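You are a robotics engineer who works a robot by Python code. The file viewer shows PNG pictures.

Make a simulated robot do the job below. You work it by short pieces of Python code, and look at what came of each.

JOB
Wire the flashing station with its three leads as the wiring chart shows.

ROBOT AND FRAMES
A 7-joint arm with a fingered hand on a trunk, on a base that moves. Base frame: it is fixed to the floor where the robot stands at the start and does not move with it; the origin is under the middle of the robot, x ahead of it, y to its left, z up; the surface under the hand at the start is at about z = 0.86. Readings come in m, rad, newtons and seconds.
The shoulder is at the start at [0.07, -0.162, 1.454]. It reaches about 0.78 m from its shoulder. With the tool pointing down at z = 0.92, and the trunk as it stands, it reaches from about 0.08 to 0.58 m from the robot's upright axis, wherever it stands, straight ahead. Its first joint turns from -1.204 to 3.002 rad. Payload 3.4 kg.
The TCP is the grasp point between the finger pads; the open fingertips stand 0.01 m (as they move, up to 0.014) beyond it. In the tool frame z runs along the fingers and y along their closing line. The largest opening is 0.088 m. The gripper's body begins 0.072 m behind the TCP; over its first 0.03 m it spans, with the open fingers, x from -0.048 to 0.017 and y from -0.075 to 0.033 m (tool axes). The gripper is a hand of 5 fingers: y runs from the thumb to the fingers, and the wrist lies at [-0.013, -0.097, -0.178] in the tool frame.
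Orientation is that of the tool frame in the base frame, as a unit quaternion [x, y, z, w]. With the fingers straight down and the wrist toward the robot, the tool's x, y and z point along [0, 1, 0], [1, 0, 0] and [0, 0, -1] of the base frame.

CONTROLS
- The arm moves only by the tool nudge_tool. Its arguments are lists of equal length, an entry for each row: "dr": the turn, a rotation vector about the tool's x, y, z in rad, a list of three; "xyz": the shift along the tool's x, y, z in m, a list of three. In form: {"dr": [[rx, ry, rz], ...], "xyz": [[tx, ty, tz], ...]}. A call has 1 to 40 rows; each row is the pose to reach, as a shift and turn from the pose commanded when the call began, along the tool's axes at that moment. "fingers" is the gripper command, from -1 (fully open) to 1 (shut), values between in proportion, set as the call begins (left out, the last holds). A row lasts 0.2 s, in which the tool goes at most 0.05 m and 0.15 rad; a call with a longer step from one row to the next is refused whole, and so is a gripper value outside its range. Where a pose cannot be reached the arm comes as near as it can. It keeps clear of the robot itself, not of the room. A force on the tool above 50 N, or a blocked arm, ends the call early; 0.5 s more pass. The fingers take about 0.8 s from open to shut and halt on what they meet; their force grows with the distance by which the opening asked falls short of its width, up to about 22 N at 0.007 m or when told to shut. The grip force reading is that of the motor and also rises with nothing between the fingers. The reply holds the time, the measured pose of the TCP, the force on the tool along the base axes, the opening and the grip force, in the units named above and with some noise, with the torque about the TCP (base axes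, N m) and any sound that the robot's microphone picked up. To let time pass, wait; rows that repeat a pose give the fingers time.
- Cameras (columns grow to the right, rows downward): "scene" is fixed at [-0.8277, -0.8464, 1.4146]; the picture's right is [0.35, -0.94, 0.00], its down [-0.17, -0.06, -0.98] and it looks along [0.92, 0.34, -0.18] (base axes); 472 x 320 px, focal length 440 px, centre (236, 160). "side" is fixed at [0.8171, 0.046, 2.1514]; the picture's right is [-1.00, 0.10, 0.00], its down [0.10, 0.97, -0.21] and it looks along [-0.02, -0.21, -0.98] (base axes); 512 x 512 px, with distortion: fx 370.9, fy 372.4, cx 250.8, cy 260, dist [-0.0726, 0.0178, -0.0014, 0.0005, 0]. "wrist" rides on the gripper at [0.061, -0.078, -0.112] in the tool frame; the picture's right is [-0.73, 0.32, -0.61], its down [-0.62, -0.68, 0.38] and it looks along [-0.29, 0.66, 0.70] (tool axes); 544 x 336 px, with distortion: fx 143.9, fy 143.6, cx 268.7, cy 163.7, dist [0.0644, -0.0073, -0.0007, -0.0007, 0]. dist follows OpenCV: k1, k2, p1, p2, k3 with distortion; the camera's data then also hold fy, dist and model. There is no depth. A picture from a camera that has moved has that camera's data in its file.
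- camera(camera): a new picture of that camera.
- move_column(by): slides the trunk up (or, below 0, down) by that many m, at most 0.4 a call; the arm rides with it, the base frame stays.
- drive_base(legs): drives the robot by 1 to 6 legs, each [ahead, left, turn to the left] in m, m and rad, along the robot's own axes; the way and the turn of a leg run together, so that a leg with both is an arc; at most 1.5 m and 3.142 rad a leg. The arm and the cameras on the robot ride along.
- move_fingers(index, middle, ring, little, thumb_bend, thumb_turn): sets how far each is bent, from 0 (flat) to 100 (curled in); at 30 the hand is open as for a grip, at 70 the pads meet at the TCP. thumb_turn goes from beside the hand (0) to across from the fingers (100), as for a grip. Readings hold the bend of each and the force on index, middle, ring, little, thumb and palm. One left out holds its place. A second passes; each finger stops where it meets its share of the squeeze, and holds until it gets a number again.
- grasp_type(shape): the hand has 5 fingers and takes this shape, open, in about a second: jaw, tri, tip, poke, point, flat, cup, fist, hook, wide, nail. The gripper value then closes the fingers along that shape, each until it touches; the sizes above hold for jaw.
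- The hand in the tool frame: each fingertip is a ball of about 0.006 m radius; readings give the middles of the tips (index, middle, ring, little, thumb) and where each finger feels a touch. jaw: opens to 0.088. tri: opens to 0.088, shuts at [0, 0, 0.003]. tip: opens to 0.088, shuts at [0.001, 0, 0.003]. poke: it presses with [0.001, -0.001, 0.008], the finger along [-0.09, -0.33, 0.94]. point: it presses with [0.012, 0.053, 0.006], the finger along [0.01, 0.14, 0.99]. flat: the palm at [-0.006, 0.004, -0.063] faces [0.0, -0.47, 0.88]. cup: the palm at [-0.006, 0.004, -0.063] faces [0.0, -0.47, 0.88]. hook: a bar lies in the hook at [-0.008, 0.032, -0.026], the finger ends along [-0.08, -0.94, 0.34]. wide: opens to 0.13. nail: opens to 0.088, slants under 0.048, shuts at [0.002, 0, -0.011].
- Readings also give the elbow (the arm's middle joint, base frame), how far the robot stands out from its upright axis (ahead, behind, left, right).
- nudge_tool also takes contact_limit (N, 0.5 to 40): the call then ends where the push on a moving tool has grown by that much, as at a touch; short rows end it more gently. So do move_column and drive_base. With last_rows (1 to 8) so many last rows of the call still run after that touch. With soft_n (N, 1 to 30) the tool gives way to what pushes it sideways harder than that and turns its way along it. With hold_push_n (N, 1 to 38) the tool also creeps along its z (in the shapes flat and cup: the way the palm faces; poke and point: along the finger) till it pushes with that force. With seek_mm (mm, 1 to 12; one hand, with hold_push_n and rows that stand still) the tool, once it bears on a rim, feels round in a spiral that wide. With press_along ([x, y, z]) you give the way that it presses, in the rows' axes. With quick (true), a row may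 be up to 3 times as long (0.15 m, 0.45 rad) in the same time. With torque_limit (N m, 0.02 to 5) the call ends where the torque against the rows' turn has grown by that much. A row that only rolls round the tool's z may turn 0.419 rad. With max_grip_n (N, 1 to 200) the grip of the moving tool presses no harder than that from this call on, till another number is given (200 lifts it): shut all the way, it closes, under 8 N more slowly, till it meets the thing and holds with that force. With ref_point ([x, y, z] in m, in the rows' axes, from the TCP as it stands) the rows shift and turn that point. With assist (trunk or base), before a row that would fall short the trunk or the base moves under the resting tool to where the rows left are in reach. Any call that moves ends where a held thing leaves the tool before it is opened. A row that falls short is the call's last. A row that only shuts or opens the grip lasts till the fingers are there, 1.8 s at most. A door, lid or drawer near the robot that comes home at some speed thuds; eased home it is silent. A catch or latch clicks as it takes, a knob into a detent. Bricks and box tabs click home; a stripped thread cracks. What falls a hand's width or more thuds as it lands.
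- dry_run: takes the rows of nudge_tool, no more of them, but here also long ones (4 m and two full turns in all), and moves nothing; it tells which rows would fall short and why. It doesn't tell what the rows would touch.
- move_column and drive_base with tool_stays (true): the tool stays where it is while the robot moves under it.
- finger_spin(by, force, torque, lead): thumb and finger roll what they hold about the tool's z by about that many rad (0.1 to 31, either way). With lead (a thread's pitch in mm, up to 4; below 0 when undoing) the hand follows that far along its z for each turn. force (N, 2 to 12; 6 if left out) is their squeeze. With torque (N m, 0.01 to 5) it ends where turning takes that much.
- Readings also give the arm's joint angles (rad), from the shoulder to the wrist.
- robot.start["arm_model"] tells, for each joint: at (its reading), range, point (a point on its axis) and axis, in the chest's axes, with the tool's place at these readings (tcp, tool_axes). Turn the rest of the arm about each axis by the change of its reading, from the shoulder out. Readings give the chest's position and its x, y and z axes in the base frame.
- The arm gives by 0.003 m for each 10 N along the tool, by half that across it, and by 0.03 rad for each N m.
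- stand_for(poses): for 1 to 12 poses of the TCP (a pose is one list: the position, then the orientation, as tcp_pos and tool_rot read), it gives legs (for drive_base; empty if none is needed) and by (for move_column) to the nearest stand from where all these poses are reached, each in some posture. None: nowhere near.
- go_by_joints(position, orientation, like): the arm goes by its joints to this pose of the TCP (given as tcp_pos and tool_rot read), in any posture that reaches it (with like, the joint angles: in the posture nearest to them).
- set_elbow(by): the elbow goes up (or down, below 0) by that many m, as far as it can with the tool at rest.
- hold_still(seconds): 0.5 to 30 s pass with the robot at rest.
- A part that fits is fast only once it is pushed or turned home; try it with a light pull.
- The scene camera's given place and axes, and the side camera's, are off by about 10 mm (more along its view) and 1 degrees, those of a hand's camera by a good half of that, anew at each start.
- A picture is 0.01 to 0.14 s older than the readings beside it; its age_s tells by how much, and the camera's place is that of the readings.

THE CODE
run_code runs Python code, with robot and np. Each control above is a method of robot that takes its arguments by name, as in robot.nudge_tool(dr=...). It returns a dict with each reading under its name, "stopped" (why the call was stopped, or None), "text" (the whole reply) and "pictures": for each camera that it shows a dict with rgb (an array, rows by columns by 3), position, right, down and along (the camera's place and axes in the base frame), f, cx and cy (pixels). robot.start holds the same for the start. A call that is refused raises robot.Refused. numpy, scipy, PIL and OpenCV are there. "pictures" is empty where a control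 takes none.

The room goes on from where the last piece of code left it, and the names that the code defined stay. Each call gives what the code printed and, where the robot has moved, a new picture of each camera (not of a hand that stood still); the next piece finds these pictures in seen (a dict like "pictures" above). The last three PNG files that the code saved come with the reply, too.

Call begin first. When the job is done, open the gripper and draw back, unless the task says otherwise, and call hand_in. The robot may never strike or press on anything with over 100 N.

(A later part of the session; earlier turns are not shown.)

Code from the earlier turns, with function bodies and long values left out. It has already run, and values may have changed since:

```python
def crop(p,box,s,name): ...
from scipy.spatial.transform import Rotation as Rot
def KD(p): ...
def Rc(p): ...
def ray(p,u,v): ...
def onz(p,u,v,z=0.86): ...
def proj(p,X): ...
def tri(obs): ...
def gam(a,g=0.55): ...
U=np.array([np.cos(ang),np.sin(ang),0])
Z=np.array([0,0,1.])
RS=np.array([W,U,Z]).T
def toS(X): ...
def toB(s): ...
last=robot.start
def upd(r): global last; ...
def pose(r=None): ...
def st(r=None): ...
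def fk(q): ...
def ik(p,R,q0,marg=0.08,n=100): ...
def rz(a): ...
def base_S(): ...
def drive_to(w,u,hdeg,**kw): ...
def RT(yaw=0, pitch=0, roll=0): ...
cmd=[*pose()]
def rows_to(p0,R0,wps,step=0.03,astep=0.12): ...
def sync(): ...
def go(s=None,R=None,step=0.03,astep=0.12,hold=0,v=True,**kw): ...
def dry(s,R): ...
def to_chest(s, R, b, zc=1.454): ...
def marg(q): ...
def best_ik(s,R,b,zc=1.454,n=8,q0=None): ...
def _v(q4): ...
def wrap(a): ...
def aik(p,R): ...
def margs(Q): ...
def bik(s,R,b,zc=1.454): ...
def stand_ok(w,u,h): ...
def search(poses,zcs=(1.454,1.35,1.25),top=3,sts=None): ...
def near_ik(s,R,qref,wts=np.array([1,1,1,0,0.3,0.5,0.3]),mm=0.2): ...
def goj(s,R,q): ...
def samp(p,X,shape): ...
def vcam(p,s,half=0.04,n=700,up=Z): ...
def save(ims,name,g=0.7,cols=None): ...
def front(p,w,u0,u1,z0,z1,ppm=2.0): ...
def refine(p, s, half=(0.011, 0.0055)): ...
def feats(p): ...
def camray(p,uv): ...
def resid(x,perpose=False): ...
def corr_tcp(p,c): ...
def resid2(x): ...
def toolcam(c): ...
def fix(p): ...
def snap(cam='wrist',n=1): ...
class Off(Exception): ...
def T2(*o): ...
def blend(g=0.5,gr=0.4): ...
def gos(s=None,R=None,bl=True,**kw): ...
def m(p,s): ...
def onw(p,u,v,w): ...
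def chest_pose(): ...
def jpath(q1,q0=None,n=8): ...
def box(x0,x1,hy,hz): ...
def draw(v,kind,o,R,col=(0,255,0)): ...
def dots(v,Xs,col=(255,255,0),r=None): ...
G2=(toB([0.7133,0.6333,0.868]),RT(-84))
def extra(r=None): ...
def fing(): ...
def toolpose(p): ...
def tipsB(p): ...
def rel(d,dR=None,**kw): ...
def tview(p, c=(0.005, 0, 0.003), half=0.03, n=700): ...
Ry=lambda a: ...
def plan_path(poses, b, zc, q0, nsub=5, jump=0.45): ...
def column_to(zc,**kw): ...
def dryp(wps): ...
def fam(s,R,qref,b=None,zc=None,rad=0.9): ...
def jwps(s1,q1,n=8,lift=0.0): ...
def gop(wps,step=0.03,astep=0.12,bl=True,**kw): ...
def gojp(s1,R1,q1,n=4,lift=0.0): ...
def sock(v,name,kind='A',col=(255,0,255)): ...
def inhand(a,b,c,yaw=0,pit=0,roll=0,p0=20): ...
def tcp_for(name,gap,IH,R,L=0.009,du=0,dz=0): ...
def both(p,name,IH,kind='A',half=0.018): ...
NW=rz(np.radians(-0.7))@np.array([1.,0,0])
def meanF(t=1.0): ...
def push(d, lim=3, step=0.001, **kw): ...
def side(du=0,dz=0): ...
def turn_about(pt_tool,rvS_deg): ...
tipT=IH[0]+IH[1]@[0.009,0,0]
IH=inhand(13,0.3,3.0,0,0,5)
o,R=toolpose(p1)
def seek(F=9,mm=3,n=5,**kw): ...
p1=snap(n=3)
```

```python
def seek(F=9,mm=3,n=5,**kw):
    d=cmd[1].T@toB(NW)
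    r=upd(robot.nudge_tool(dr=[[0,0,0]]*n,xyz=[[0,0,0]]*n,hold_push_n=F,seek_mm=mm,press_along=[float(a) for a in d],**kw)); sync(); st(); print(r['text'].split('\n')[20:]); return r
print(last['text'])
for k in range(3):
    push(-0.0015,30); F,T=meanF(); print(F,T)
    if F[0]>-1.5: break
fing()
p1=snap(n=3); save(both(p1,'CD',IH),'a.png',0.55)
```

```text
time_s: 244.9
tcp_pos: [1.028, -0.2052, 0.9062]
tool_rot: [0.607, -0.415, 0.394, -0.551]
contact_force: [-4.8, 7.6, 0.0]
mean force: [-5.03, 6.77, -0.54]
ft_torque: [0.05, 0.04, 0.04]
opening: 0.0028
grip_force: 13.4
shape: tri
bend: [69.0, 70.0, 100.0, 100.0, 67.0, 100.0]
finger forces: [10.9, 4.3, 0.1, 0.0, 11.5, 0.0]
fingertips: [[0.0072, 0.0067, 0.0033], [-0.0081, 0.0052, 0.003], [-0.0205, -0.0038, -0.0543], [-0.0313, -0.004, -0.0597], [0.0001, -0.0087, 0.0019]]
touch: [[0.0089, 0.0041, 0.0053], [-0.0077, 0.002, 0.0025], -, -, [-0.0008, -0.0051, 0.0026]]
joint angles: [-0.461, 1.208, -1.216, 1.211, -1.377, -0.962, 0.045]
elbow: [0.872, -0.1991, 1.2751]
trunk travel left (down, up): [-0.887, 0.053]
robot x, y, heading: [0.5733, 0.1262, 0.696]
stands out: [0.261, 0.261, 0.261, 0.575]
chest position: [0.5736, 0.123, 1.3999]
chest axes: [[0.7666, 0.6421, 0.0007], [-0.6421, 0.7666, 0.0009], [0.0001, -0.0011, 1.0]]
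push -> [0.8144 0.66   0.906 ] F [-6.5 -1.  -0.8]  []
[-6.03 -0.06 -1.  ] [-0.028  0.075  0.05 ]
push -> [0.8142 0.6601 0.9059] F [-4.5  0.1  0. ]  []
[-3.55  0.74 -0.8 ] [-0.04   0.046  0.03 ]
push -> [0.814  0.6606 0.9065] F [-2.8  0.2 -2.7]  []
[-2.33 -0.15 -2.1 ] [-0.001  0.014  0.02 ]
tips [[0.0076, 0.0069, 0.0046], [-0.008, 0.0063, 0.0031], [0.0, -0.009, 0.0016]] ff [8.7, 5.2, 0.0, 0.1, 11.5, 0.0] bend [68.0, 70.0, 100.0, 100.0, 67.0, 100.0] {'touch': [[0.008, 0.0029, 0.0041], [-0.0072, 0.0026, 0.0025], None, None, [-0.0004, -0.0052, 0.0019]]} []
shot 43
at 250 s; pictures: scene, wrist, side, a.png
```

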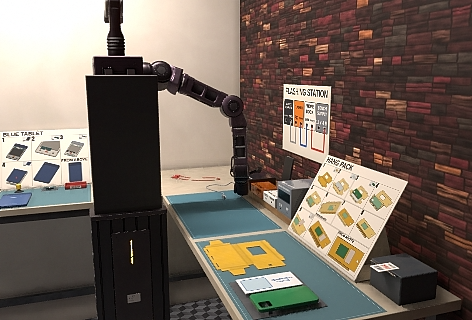

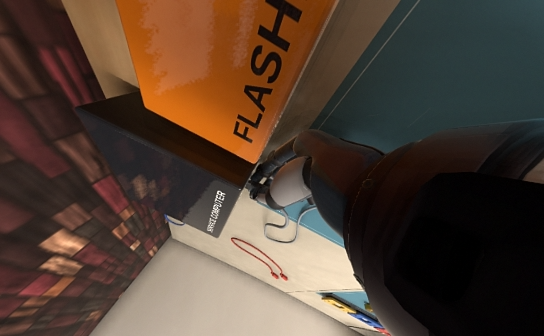

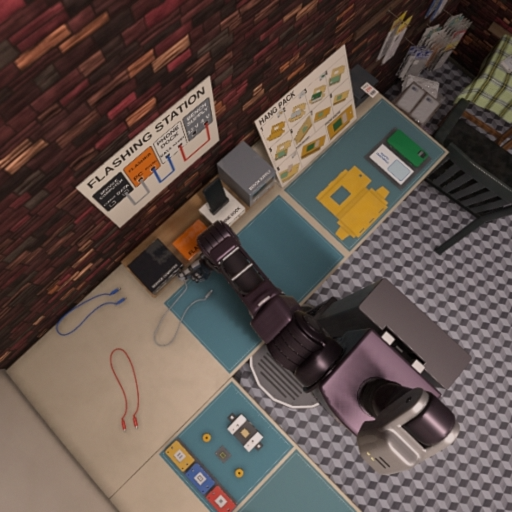

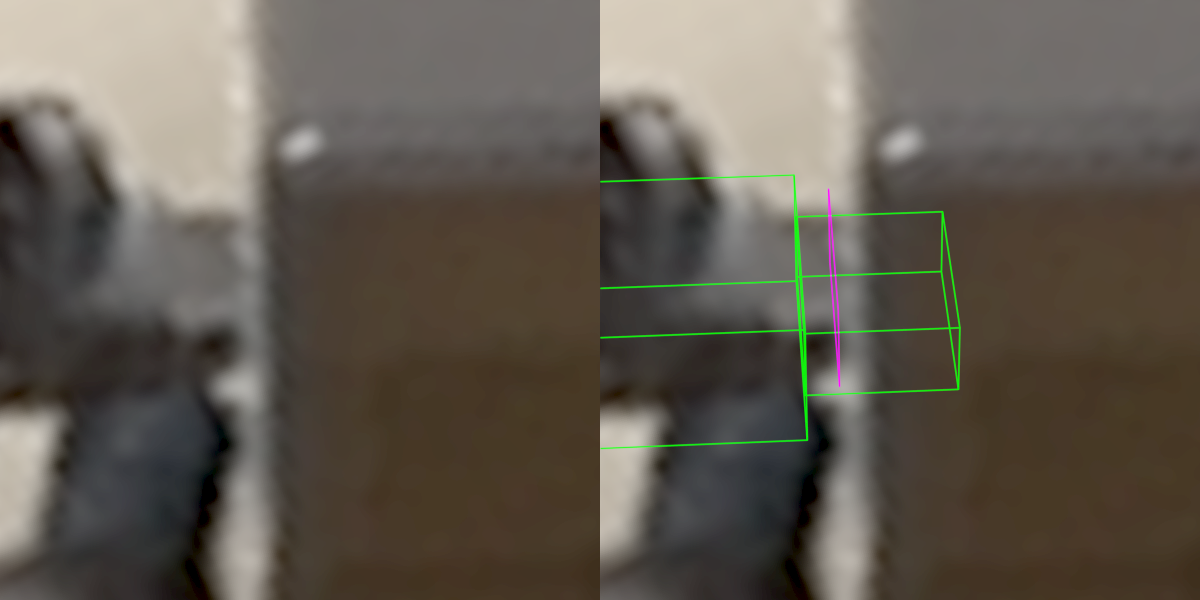

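```python
def grip(f,n=3,**kw):
    r=upd(robot.nudge_tool(dr=[[0,0,0]]*n,xyz=[[0,0,0]]*n,fingers=f,**kw)); st(); fing(); return r
grip(0.82); print(meanF())
p0=snap(n=2); sync()
push(-0.005,3); print(meanF()); fing()
p1=snap(n=3); save([both(p0,'CD',IH,half=0.025)[0],both(p1,'CD',IH,half=0.025)[0]],'a.png',0.55)
```

```text
t 251.1 stop None S [0.8137 0.6607 0.907 ] F [-1.9 -1.2  0. ] open 0.0059 grip 0.0 q [-0.46  1.21 -1.21  1.23 -1.36 -0.96  0.02]
tips [[0.0082, 0.0088, 0.0042], [-0.0084, 0.008, 0.0025], [-0.0005, -0.0107, 0.0038]] ff [1.6, 0.0, 0.1, 0.0, 0.2, 0.0] bend [66.0, 68.0, 100.0, 100.0, 66.0, 100.0] {'touch': [[0.0103, 0.0067, 0.0075], None, None, None, None]} []
(array([-1.19, -0.18, -0.6 ]), array([ 0.044, -0.01 , -0.01 ]))
shot 44
push -> [0.8092 0.6612 0.907 ] F [ 0.8 -0.3 -0.4]  []
(array([ 0.09,  0.58, -0.6 ]), array([0.028, 0.003, 0.03 ]))
tips [[0.0082, 0.0088, 0.0042], [-0.0086, 0.0086, 0.0022], [0.0004, -0.01, 0.0018]] ff [0.3, 0.5, 0.0, 0.0, 0.7, 0.1] bend [66.0, 68.0, 100.0, 100.0, 66.0, 100.0] {'touch': [None, [-0.0082, 0.004, 0.0027], None, None, [0.0008, -0.0041, 0.0021]]} []
shot 45
at 255 s; pictures: scene, wrist, side, a.png
```

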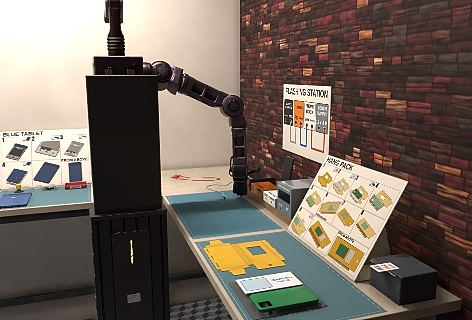

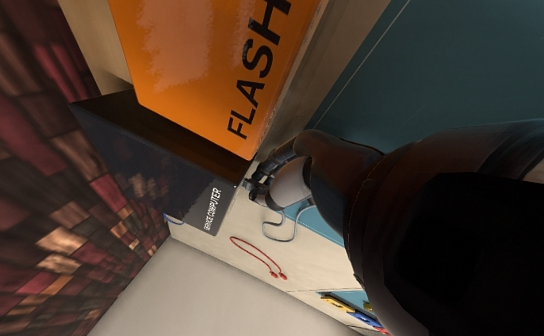

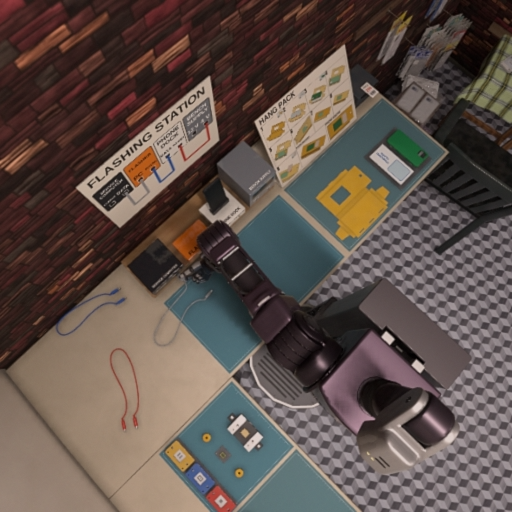

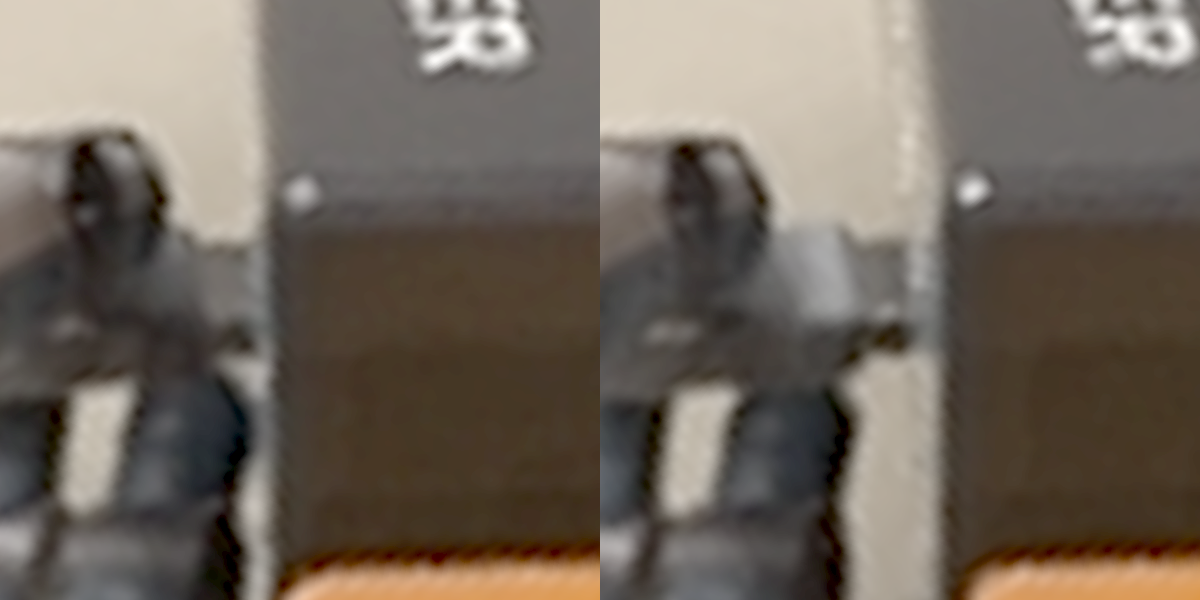

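```python
push(-0.0015,3)
grip(1,max_grip_n=15); print(meanF()); side(0.0015,0); print(meanF())
ims=[both(snap(n=2),'CD',IH,half=0.025)[0]]
for k in range(3):
    push(0.004,12); print(meanF()); fing(); ims.append(both(snap(n=2),'CD',IH,half=0.025)[0])
save(ims,'a.png',0.55,cols=2)
```

```text
push -> [0.8069 0.6609 0.9066] F [ 1.4 -0.8  0.1]  []
t 256.8 stop None S [0.8075 0.661  0.9065] F [0.8 0.6 0.3] open 0.0056 grip 15.0 q [-0.47  1.22 -1.21  1.26 -1.34 -0.97 -0.01]
tips [[0.006, 0.0076, 0.0042], [-0.0082, 0.0068, 0.0018], [-0.0005, -0.0079, 0.0014]] ff [7.7, 5.0, 0.0, 0.0, 12.2, 0.1] bend [68.0, 70.0, 100.0, 100.0, 66.0, 100.0] {'touch': [[0.0058, 0.0038, 0.0038], [-0.0078, 0.0032, 0.0014], None, None, [0.0003, -0.0054, 0.0019]]} []
(array([ 0.72, -0.08,  0.7 ]), array([0.027, 0.017, 0.01 ]))
(array([ 0.96, -0.41,  0.7 ]), array([ 0.006,  0.008, -0.04 ]))
shot 46
push -> [0.809  0.6618 0.9067] F [-4.6  0.4  0.8]  []
(array([-4.26,  0.03, -0.5 ]), array([-0.029,  0.011, -0.01 ]))
tips [[0.0074, 0.0071, 0.0033], [-0.0067, 0.007, 0.0019], [-0.0007, -0.0075, 0.0016]] ff [7.7, 6.8, 0.0, 0.0, 12.6, 0.1] bend [69.0, 70.0, 100.0, 100.0, 66.0, 100.0] {'touch': [[0.0077, 0.0029, 0.0033], [-0.0074, 0.0031, 0.0015], None, None, [-0.0015, -0.0048, 0.0014]]} []
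shot 47
push -> [0.8097 0.6619 0.9067] F [-11.1  -0.7  -0.4]  []
(array([-11.63,  -0.23,   0.5 ]), array([0.011, 0.029, 0.02 ]))
tips [[0.0084, 0.0061, 0.0028], [-0.0067, 0.007, 0.0019], [-0.0009, -0.0094, 0.0009]] ff [7.9, 7.3, 0.0, 0.0, 12.8, 0.0] bend [69.0, 70.0, 100.0, 100.0, 66.0, 100.0] {'touch': [[0.008, 0.0025, 0.003], [-0.0065, 0.003, 0.0019], None, None, [-0.0013, -0.0045, 0.0018]]} []
shot 48
push -> [0.8144 0.6609 0.906 ] F [-9.6 -1.4 -0.4]  []
(array([-9.96, -0.57, -0.2 ]), array([-0.037,  0.018,  0.05 ]))
tips [[0.0078, 0.007, 0.0028], [-0.0091, 0.0068, 0.0017], [-0.0009, -0.0094, 0.0009]] ff [8.3, 6.5, 0.0, 0.0, 12.9, 0.0] bend [69.0, 70.0, 100.0, 100.0, 66.0, 100.0] {'touch': [[0.0079, 0.0031, 0.0026], [-0.0094, 0.0031, 0.0019], None, None, [-0.0007, -0.0048, 0.0015]]} []
shot 49
at 266 s; pictures: scene, wrist, side, a.png
```

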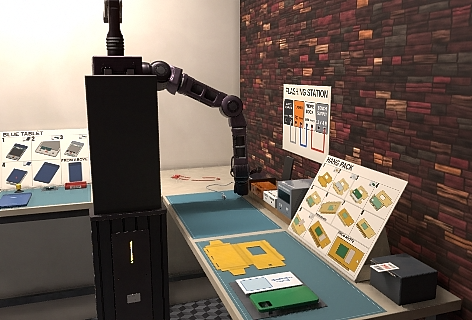

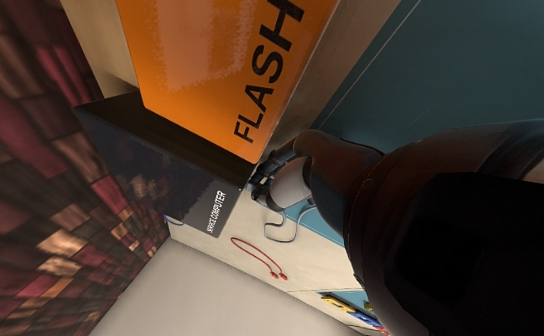

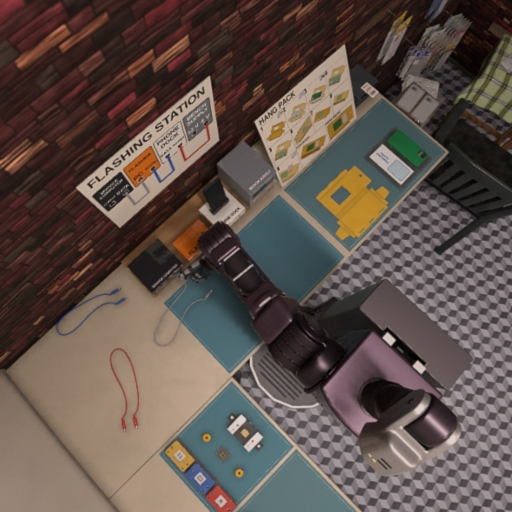

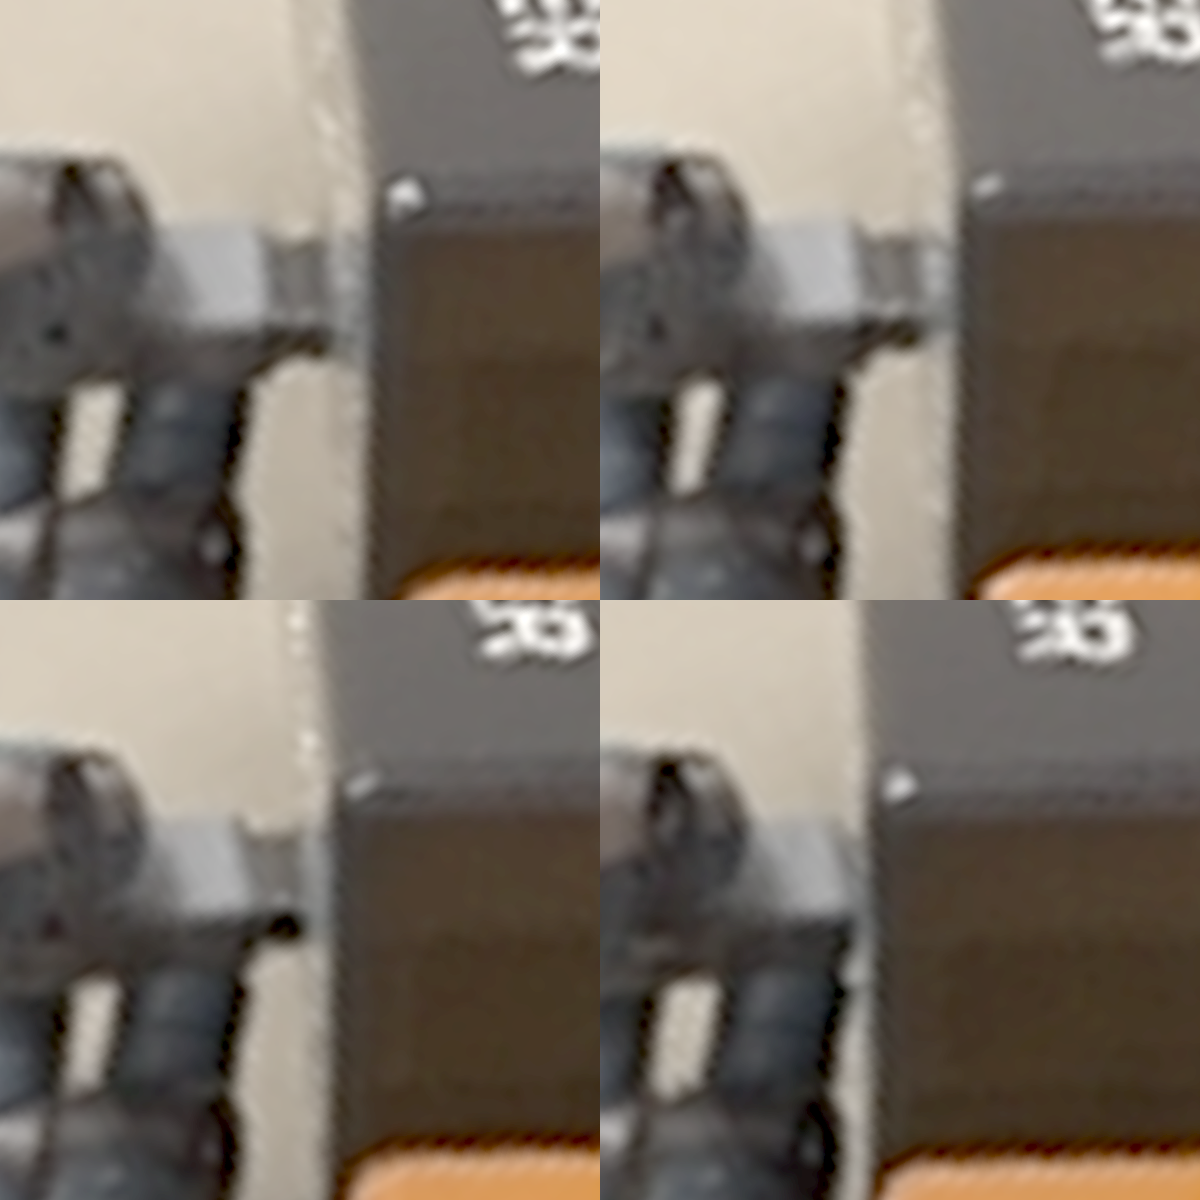

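```python
ims=[]
push(0.003,12); print(meanF()); fing(); ims.append(both(snap(n=2),'CD',IH,half=0.025)[0])
push(-0.007,30); print(meanF())
for k in range(6):
    push(-0.001,30); F,T=meanF(); print(F,T)
    if F[0]>2.0: break
ims.append(both(snap(n=2),'CD',IH,half=0.025)[0]); fing()
save(ims,'a.png',0.55,cols=2)
```

```text
push -> [0.8151 0.6609 0.9058] F [-15.2   0.    0.2]  []
(array([-15.29,  -0.57,  -1.  ]), array([-0.018,  0.041,  0.   ]))
tips [[0.0082, 0.0061, 0.0032], [-0.0091, 0.0068, 0.0017], [-0.002, -0.0087, 0.0006]] ff [9.3, 6.7, 0.1, 0.0, 13.4, 0.1] bend [69.0, 70.0, 100.0, 100.0, 66.0, 100.0] {'touch': [[0.0082, 0.003, 0.0037], [-0.0092, 0.0035, 0.0026], None, None, [-0.0015, -0.0053, 0.0011]]} []
shot 50
push -> [0.8147 0.6613 0.9054] F [-5.3  0.2 -0.4]  []
(array([-2.95,  0.37,  0.1 ]), array([-0.002, -0.05 , -0.06 ]))
push -> [0.8146 0.6614 0.9056] F [-3.2 -0.7  0.5]  []
[-2.62 -0.03 -0.7 ] [-0.042 -0.004  0.   ]
push -> [0.8148 0.6613 0.9056] F [-3.7  0.2 -0.4]  []
[-1.82 -1.09  0.2 ] [-0.009  0.02   0.   ]
push -> [0.8148 0.6613 0.9058] F [-2.2  0.4 -0.9]  []
[-1.94  0.96 -0.3 ] [-0.014 -0.001  0.01 ]
push -> [0.8145 0.6613 0.9055] F [ 1.8 -0.  -0.2]  []
[1.85 1.45 0.2 ] [-0.027 -0.017  0.01 ]
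push -> [0.8145 0.6614 0.9051] F [1.6 0.  0.1]  []
[ 2.13  0.06 -0.6 ] [-0.038  0.032 -0.03 ]
shot 51
tips [[0.0081, 0.0069, 0.003], [-0.0095, 0.0072, 0.002], [0.0002, -0.0085, 0.0006]] ff [6.8, 6.2, 0.0, 0.0, 13.3, 0.0] bend [69.0, 70.0, 100.0, 100.0, 66.0, 100.0] {'touch': [[0.0082, 0.0031, 0.0031], [-0.0091, 0.0026, 0.0018], None, None, [-0.0008, -0.0043, 0.0015]]} []
at 277 s; pictures: scene, wrist, side, a.png
```

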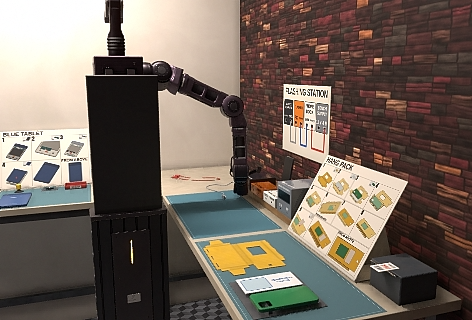

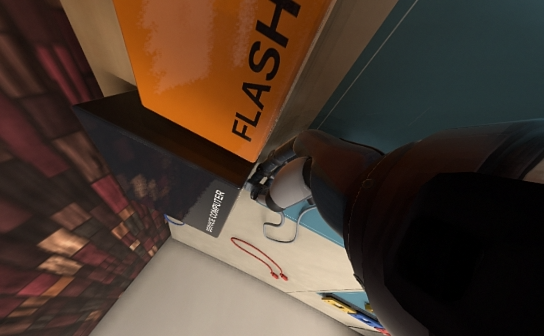

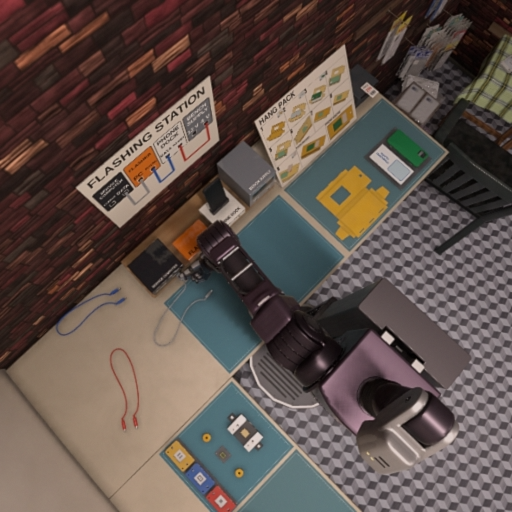

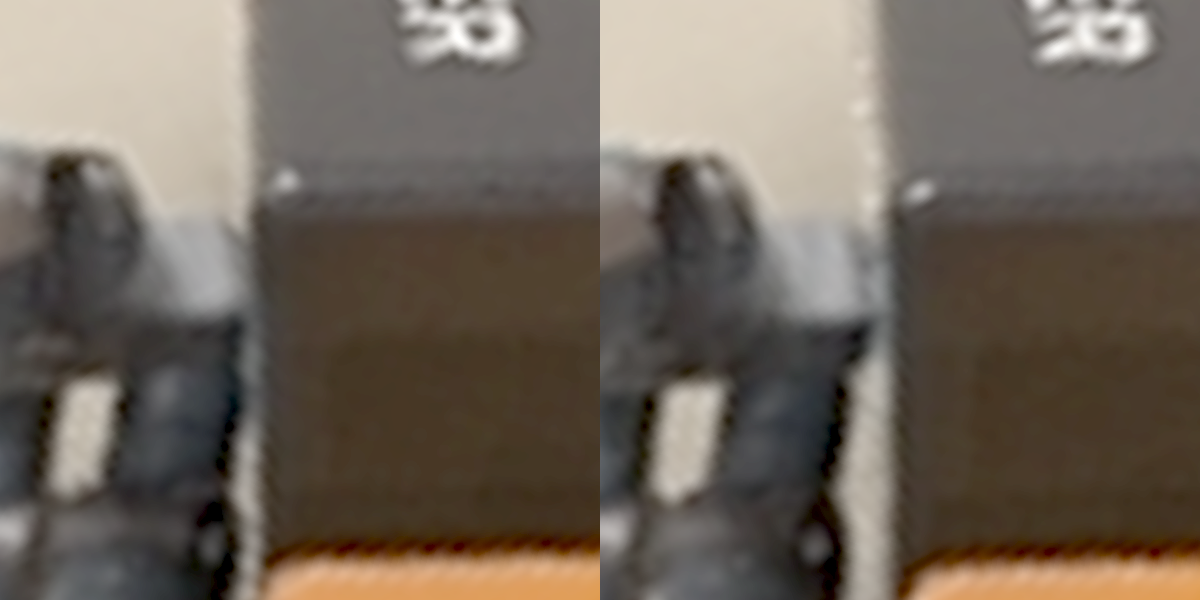

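```python
push(0.007,12); print(meanF()); push(-0.005,30); print(meanF())
grip(0.72); sync()
rel([-0.004,-0.012,0],step=0.004,contact_limit=4); rel([-0.012,-0.02,0.002],step=0.01,contact_limit=4); fing()
gos([0.76,0.62,0.94],cmd[1]); 
gos([0.72,0.70,0.96],cmd[1]); p1=snap(n=3)
save([vcam(p1,[0.815,0.665,0.906],0.04,700)],'a.png',0.55)
```

```text
push -> [0.8142 0.6622 0.9069] F [-4.5  0.4  0.7]  []
(array([-4.67, -0.15, -0.2 ]), array([0.063, 0.013, 0.04 ]))
push -> [0.8113 0.6629 0.9071] F [ 2.4 -0.3 -0.4]  []
(array([ 3.78, -0.15,  0.5 ]), array([-0.029,  0.011, -0.01 ]))
t 284.8 stop None S [0.8117 0.6618 0.9077] F [-0.7  0.3  0.7] open 0.0143 grip 0.2 q [-0.47  1.22 -1.21  1.25 -1.35 -0.96  0.01]
tips [[0.008, 0.0131, 0.0032], [-0.007, 0.0102, 0.0023], [-0.0002, -0.011, 0.0008]] ff [0.0, 0.0, 0.1, 0.1, 0.1, 0.0] bend [63.0, 67.0, 100.0, 100.0, 63.0, 100.0] {} []
t 286.6 stop None S [0.8088 0.65   0.9078] F [-0.4 -0.8 -0.3] open 0.0129 grip 0.1 q [-0.49  1.21 -1.21  1.24 -1.36 -1.    0.01]
t 288.0 stop None S [0.7975 0.6303 0.9102] F [ 0.7  0.4 -0.4] open 0.0129 grip 0.1 q [-0.53  1.2  -1.22  1.27 -1.35 -1.05 -0.01]
tips [[0.0067, 0.0121, 0.0026], [-0.0073, 0.0125, 0.0028], [0.0004, -0.0119, 0.0023]] ff [0.0, 0.0, 0.0, 0.1, 0.1, 0.1] bend [64.0, 65.0, 95.0, 96.0, 64.0, 100.0] {} []
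t 288.9 stop None S [0.7629 0.6206 0.9379] F [-0.3 -0.5  0.2] open 0.0129 grip 0.0 q [-0.62  1.28 -1.22  1.52 -1.26 -1.17 -0.17]
t 290.2 stop None S [0.7182 0.6996 0.9613] F [ 0.1  0.9 -0.3] open 0.0129 grip 0.0 q [-0.52  1.38 -1.14  1.83 -1.05 -1.1  -0.47]
shot 52
at 290 s; pictures: scene, wrist, side, a.png
```

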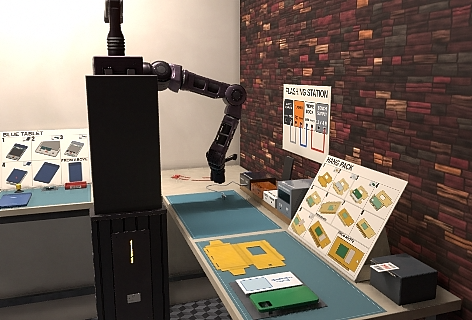

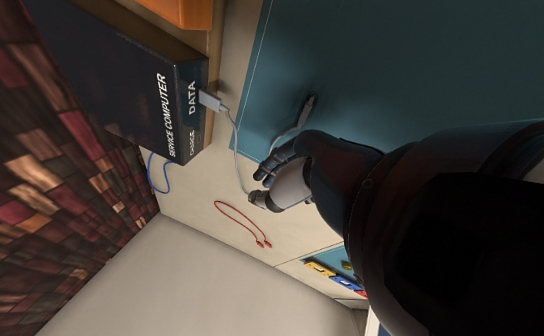

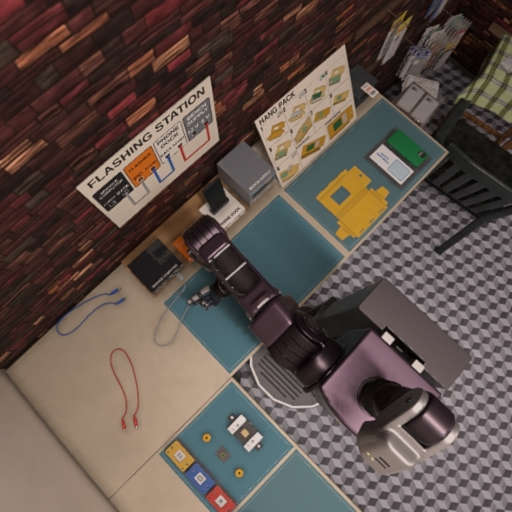

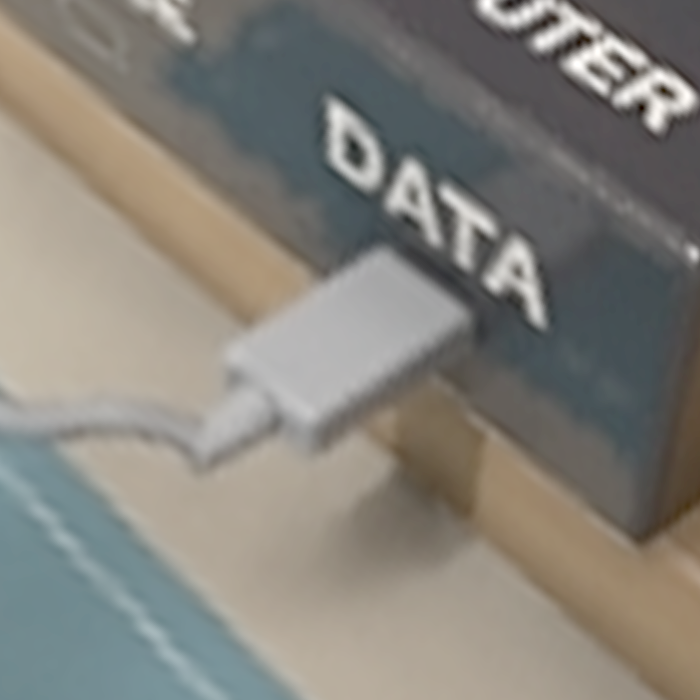

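```python
qA=np.array([-0.25,1.65,-1.02,1.72,-1.31,0.65,0.12]); qB=np.array([-0.49,1.57,-1.3,1.76,-1.34,-0.76,0.01])
def fkS(q,zc=None):
    o,Rr=chest_pose(); p,R,_,_=fk(q); return toS(o+Rr@p),Rr@R
sA,RA_=fkS(qA); sB,RB_=fkS(qB); print(sA,sB)
gos(sB,RB_); goj(sA,RA_,qA)
gos([0.72,0.62,1.0],RT(-20,5),fingers=0.4)
column_to(1.27,tool_stays=True)
gos([0.735,0.65,0.97],RT(-84,20))
gos([0.745,0.66,0.94],RT(-84,20),hold=1); p1=snap(n=3); print(toS(p1['position']))
gos([0.745,0.70,0.93],RT(-84,20),hold=1); p2=snap(n=3); print(toS(p2['position']))
save([vcam(p1,[0.82,0.665,0.906],0.025,600,up=U),vcam(p2,[0.82,0.665,0.906],0.025,600,up=U),draw(vcam(p1,[0.712,0.645,0.868],0.04,600),'A',*G2),draw(vcam(p2,[0.712,0.645,0.868],0.04,600),'A',*G2)],'a.png',0.55,cols=2)
```

```text
[0.7267 0.6409 0.9492] [0.7421 0.65   0.9549]
t 291.5 stop None S [0.7444 0.65   0.9554] F [ 0.4  0.5 -0.3] open 0.0129 grip 0.0 q [-0.58  1.58 -1.21  1.77 -1.34 -0.76  0.  ]
t 294.3 stop None S [0.726  0.6406 0.9495] F [0.2 0.7 0. ] open 0.013 grip 0.1 q [-0.37  1.66 -0.92  1.74 -1.31  0.63  0.13]
t 295.3 stop None S [0.7207 0.6186 0.9993] F [0.4 0.  0. ] open 0.0269 grip 0.1 q [-0.32  1.7  -0.84  1.83 -1.43  1.02  0.45]
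t 297.9 stop None S [0.7204 0.6202 0.9994] F [-0.1 -0.3  0.4] open 0.0269 grip 0.0 q [-0.14  2.18 -1.02  2.11 -1.1   0.96  0.25]
chest z 1.2695
t 300.4 stop None S [0.734  0.6495 0.9688] F [ 0.  -0.1 -0.1] open 0.0269 grip 0.0 q [-0.2   1.94 -0.98  1.62 -0.51  1.17  0.77]
t 301.4 stop None S [0.7438 0.6592 0.9372] F [ 0.5 -0.9  0.6] open 0.0269 grip 0.1 q [-0.25  1.82 -0.87  1.5  -0.59  1.22  0.82]
shot 53
[0.8277 0.6584 1.0739]
t 302.2 stop None S [0.7446 0.7005 0.9303] F [-0.4  0.2 -0.6] open 0.0269 grip 0.1 q [-0.27  1.68 -0.61  1.39 -0.78  1.37  1.  ]
shot 54
[0.8282 0.7    1.0658]
at 302 s; pictures: scene, wrist, side, a.png
```

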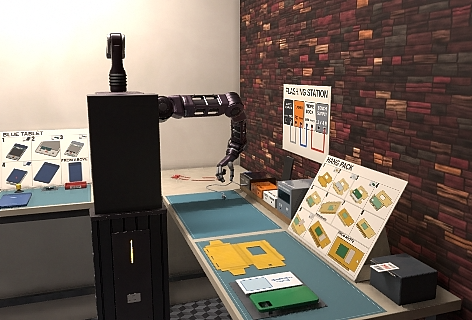

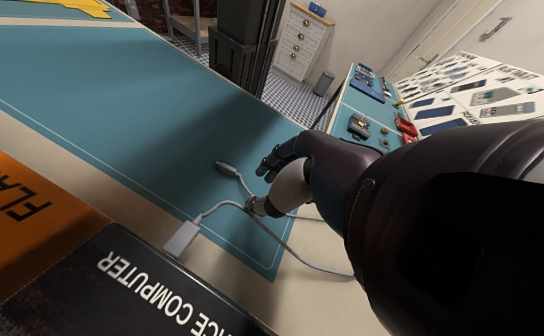

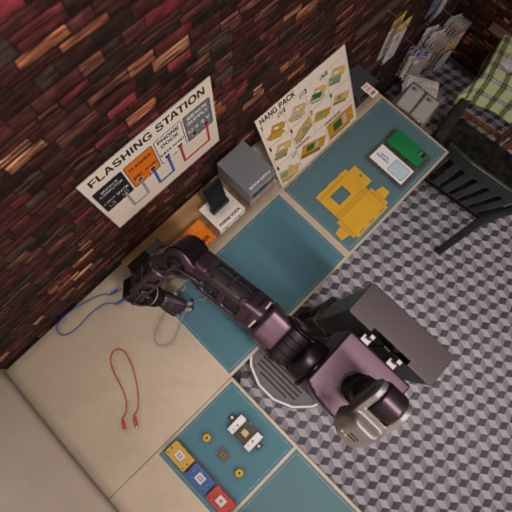

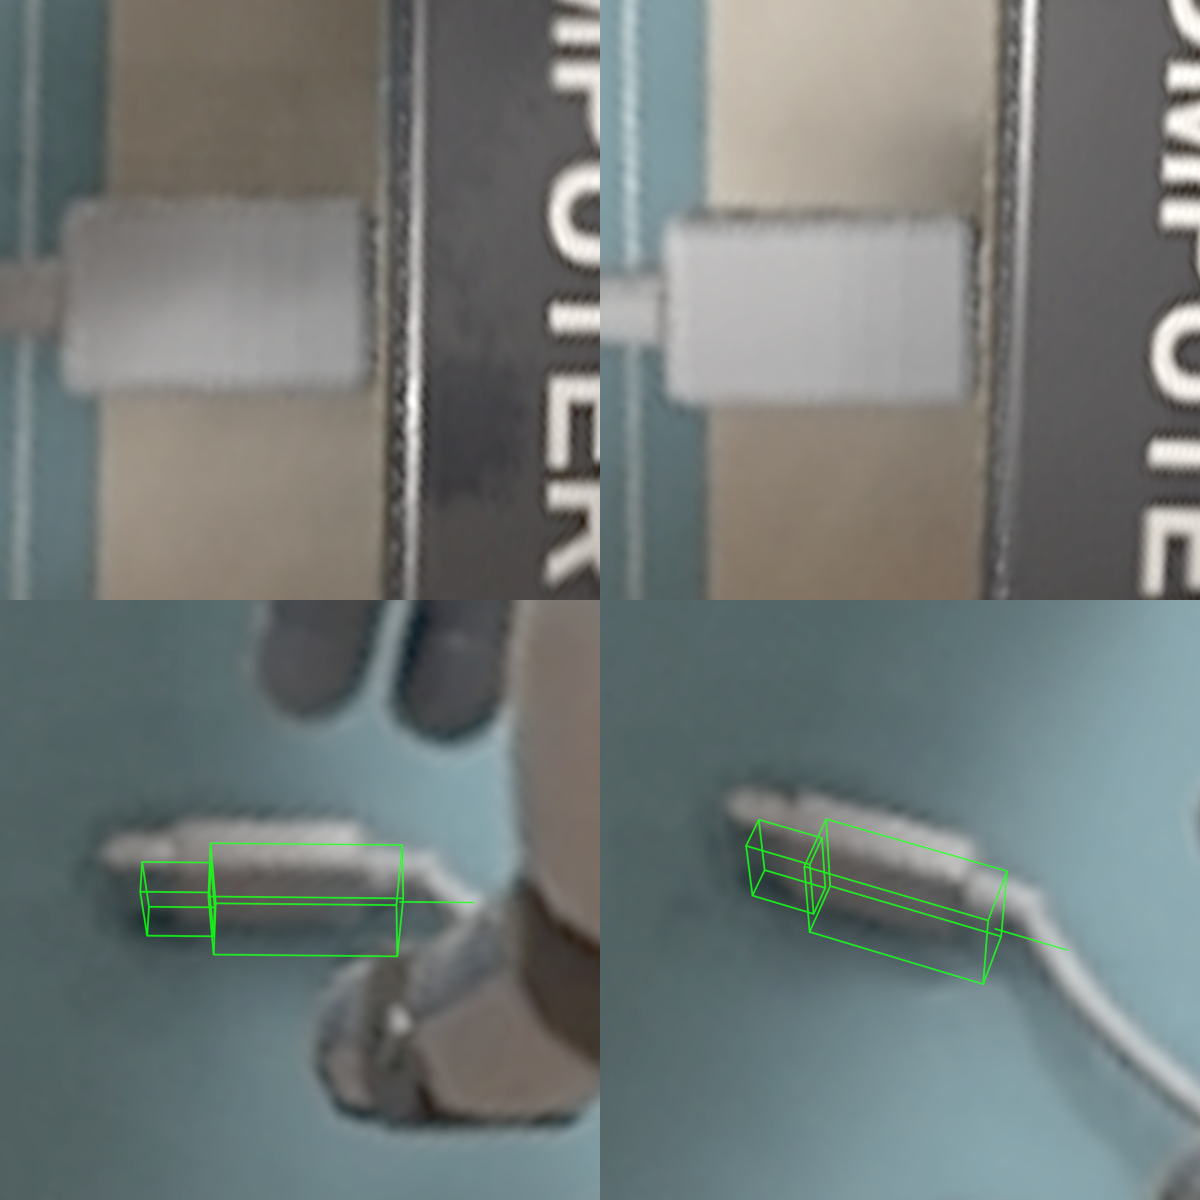

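```python
def lying(obs,kind='A'):
    # obs: (view, tip top px, relief end px)
    zc,zt,L={'A':(0.868,0.8735,0.009),'C':(0.866,0.870,0.007),'B':(0.865,0.865,0.009)}[kind]
    t=np.array([toS(onz(v,*a,zt)) for v,a,b in obs]); e=np.array([toS(onz(v,*b,zc)) for v,a,b in obs]); print(t,e)
    t=t.mean(0);e=e.mean(0); d=(t-e)[:2]; Ln=np.linalg.norm(d); d/=Ln; yaw=np.degrees(np.arctan2(d[1],d[0]))
    o=(t+e)[:2]/2+d*((0.035+L)/2-L); print('len',Ln,'yaw',yaw,'front',o)
    return np.r_[o,zc],yaw
V=[vcam(p,[0.712,0.645,0.868],0.04,600) for p in (p1,p2)]
o2,y2=lying([(V[0],(100,250),(432,265)),(V[1],(127,200),(435,303))])
def dirv(y): return np.array([np.cos(np.radians(y)),np.sin(np.radians(y)),0])
s=o2-0.016*dirv(y2); s[2]=0.90
gos(s+[0,0,0.03],RT(y2,20)); gos(s,RT(y2,20),contact_limit=4); s[2]=0.88
gos(s,RT(y2,20),contact_limit=4,hold=1); p3=snap(n=2)
save([draw(V[0],'A',toB(o2),RT(y2)),dots(draw(vcam(p3,o2,0.04,600),'A',toB(o2),RT(y2)),tipsB(p3),r=0.006)],'a.png',0.55); print(toS(toolpose(p3)[0]),s)
```

```text
[[0.7106 0.6183 0.8735]
 [0.7107 0.6186 0.8735]] [[0.7046 0.6621 0.868 ]
 [0.7047 0.6615 0.868 ]]
len 0.04371457700212526 yaw -82.10171222544672 front [0.7094 0.6272]
t 303.3 stop None S [0.707  0.6405 0.9306] F [-0.4 -0.3  0.7] open 0.0269 grip 0.0 q [-0.26  1.87 -0.94  1.69 -0.58  1.04  0.83]
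t 304.9 stop None S [0.7063 0.6439 0.8987] F [-0.6  0.8  0.2] open 0.0269 grip 0.0 q [-0.3   1.75 -0.85  1.61 -0.69  1.06  0.89]
t 306.4 stop None S [0.7082 0.6418 0.8803] F [ 0.4  0.  -0.3] open 0.0269 grip 0.1 q [-0.31  1.68 -0.82  1.56 -0.74  1.08  0.91]
shot 55
[0.7095 0.6405 0.8804] [0.7072 0.6431 0.88  ]
at 306 s; pictures: scene, wrist, side, a.png
```

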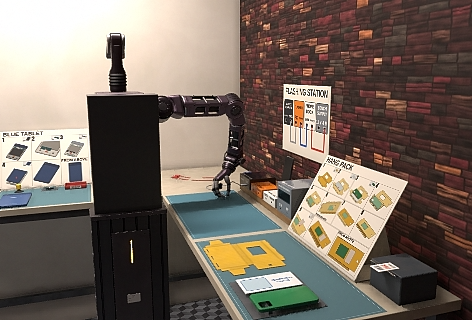

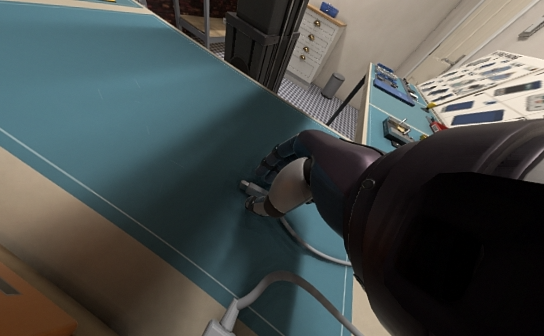

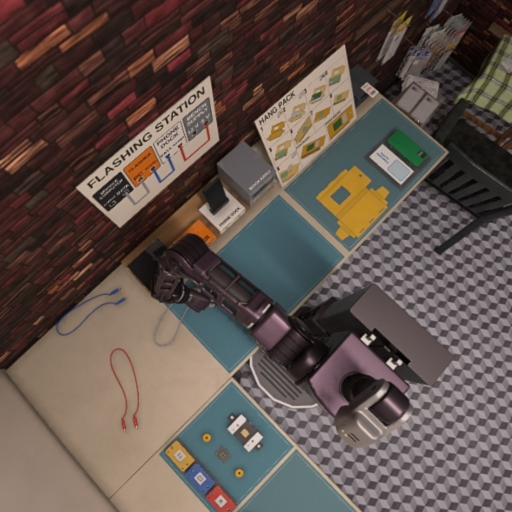

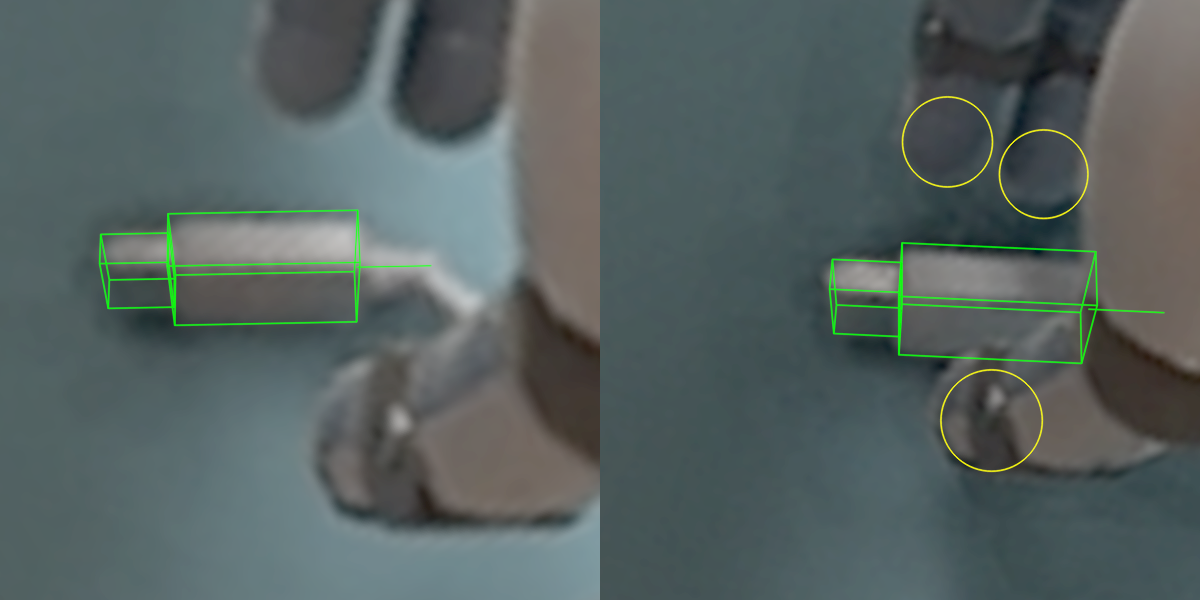

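```python
def down(d=0.012,lim=2.5):
    s0=toS(cmd[0]);R0=cmd[1].copy(); n=int(np.ceil(d/0.0015))
    xyz=[[float(a) for a in R0.T@(-Z*d*(i+1)/n)] for i in range(n)]
    r=upd(robot.nudge_tool(dr=[[0,0,0]]*n,xyz=xyz,contact_limit=lim))
    cmd[0]=toB([s0[0],s0[1],r['tcp_pos'][2] if r['stopped'] else s0[2]-d]); st(); return r
rel([-0.0017,0.002,0]); down(0.011)
p0=snap(n=2)
grip(1,max_grip_n=10); 
rel([0,0,0.02],step=0.006); fing()
p1=snap(n=3); IH=inhand(16,0,4.2,0,0,0)
save([draw(tview(p,(0.008,0,0.006),0.025,600),'A',*IH) for p in (p0,p1)],'a.png',0.55)
```

```text
t 307.0 stop None S [0.7082 0.6448 0.8801] F [ 0.9 -0.1 -0.7] open 0.0269 grip 0.0 q [-0.3   1.68 -0.82  1.56 -0.75  1.08  0.92]
t 309.2 stop stopped in row 8: the force on the tool changed by as much as was asked; the commanded pose now lies on the row's line, as far along as the tool got S [0.7069 0.6437 0.8719] F [ 0.4 -0.3  1.3] open 0.0271 grip 0.1 q [-0.3   1.64 -0.8   1.54 -0.78  1.09  0.94]
shot 56
t 311.1 stop None S [0.7075 0.6438 0.872 ] F [-0.6 -0.8  0.9] open 0.0049 grip 6.8 q [-0.3   1.64 -0.8   1.54 -0.78  1.09  0.93]
tips [[0.0067, 0.0057, 0.0029], [-0.0075, 0.0054, 0.0033], [-0.0002, -0.0117, 0.0026]] ff [3.3, 2.5, 0.1, 0.0, 6.1, 0.0] bend [70.0, 70.0, 97.0, 99.0, 66.0, 100.0] {'touch': [[0.0072, 0.0008, 0.003], [-0.0077, 0.002, 0.0027], None, None, [-0.0004, -0.0069, 0.0019]]} []
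t 312.3 stop None S [0.7064 0.6453 0.895 ] F [-1.   0.8 -0.8] open 0.0047 grip 7.1 q [-0.3   1.73 -0.84  1.6  -0.7   1.06  0.9 ]
tips [[0.0067, 0.0057, 0.0029], [-0.0075, 0.0054, 0.0033], [-0.0002, -0.0117, 0.0026]] ff [3.3, 2.6, 0.0, 0.1, 5.9, 0.0] bend [70.0, 70.0, 100.0, 100.0, 66.0, 100.0] {'touch': [[0.0069, 0.0008, 0.0028], [-0.0073, 0.001, 0.0036], None, None, [-0.0004, -0.0069, 0.0016]]} []
shot 57
at 312 s; pictures: scene, wrist, side, a.png
```

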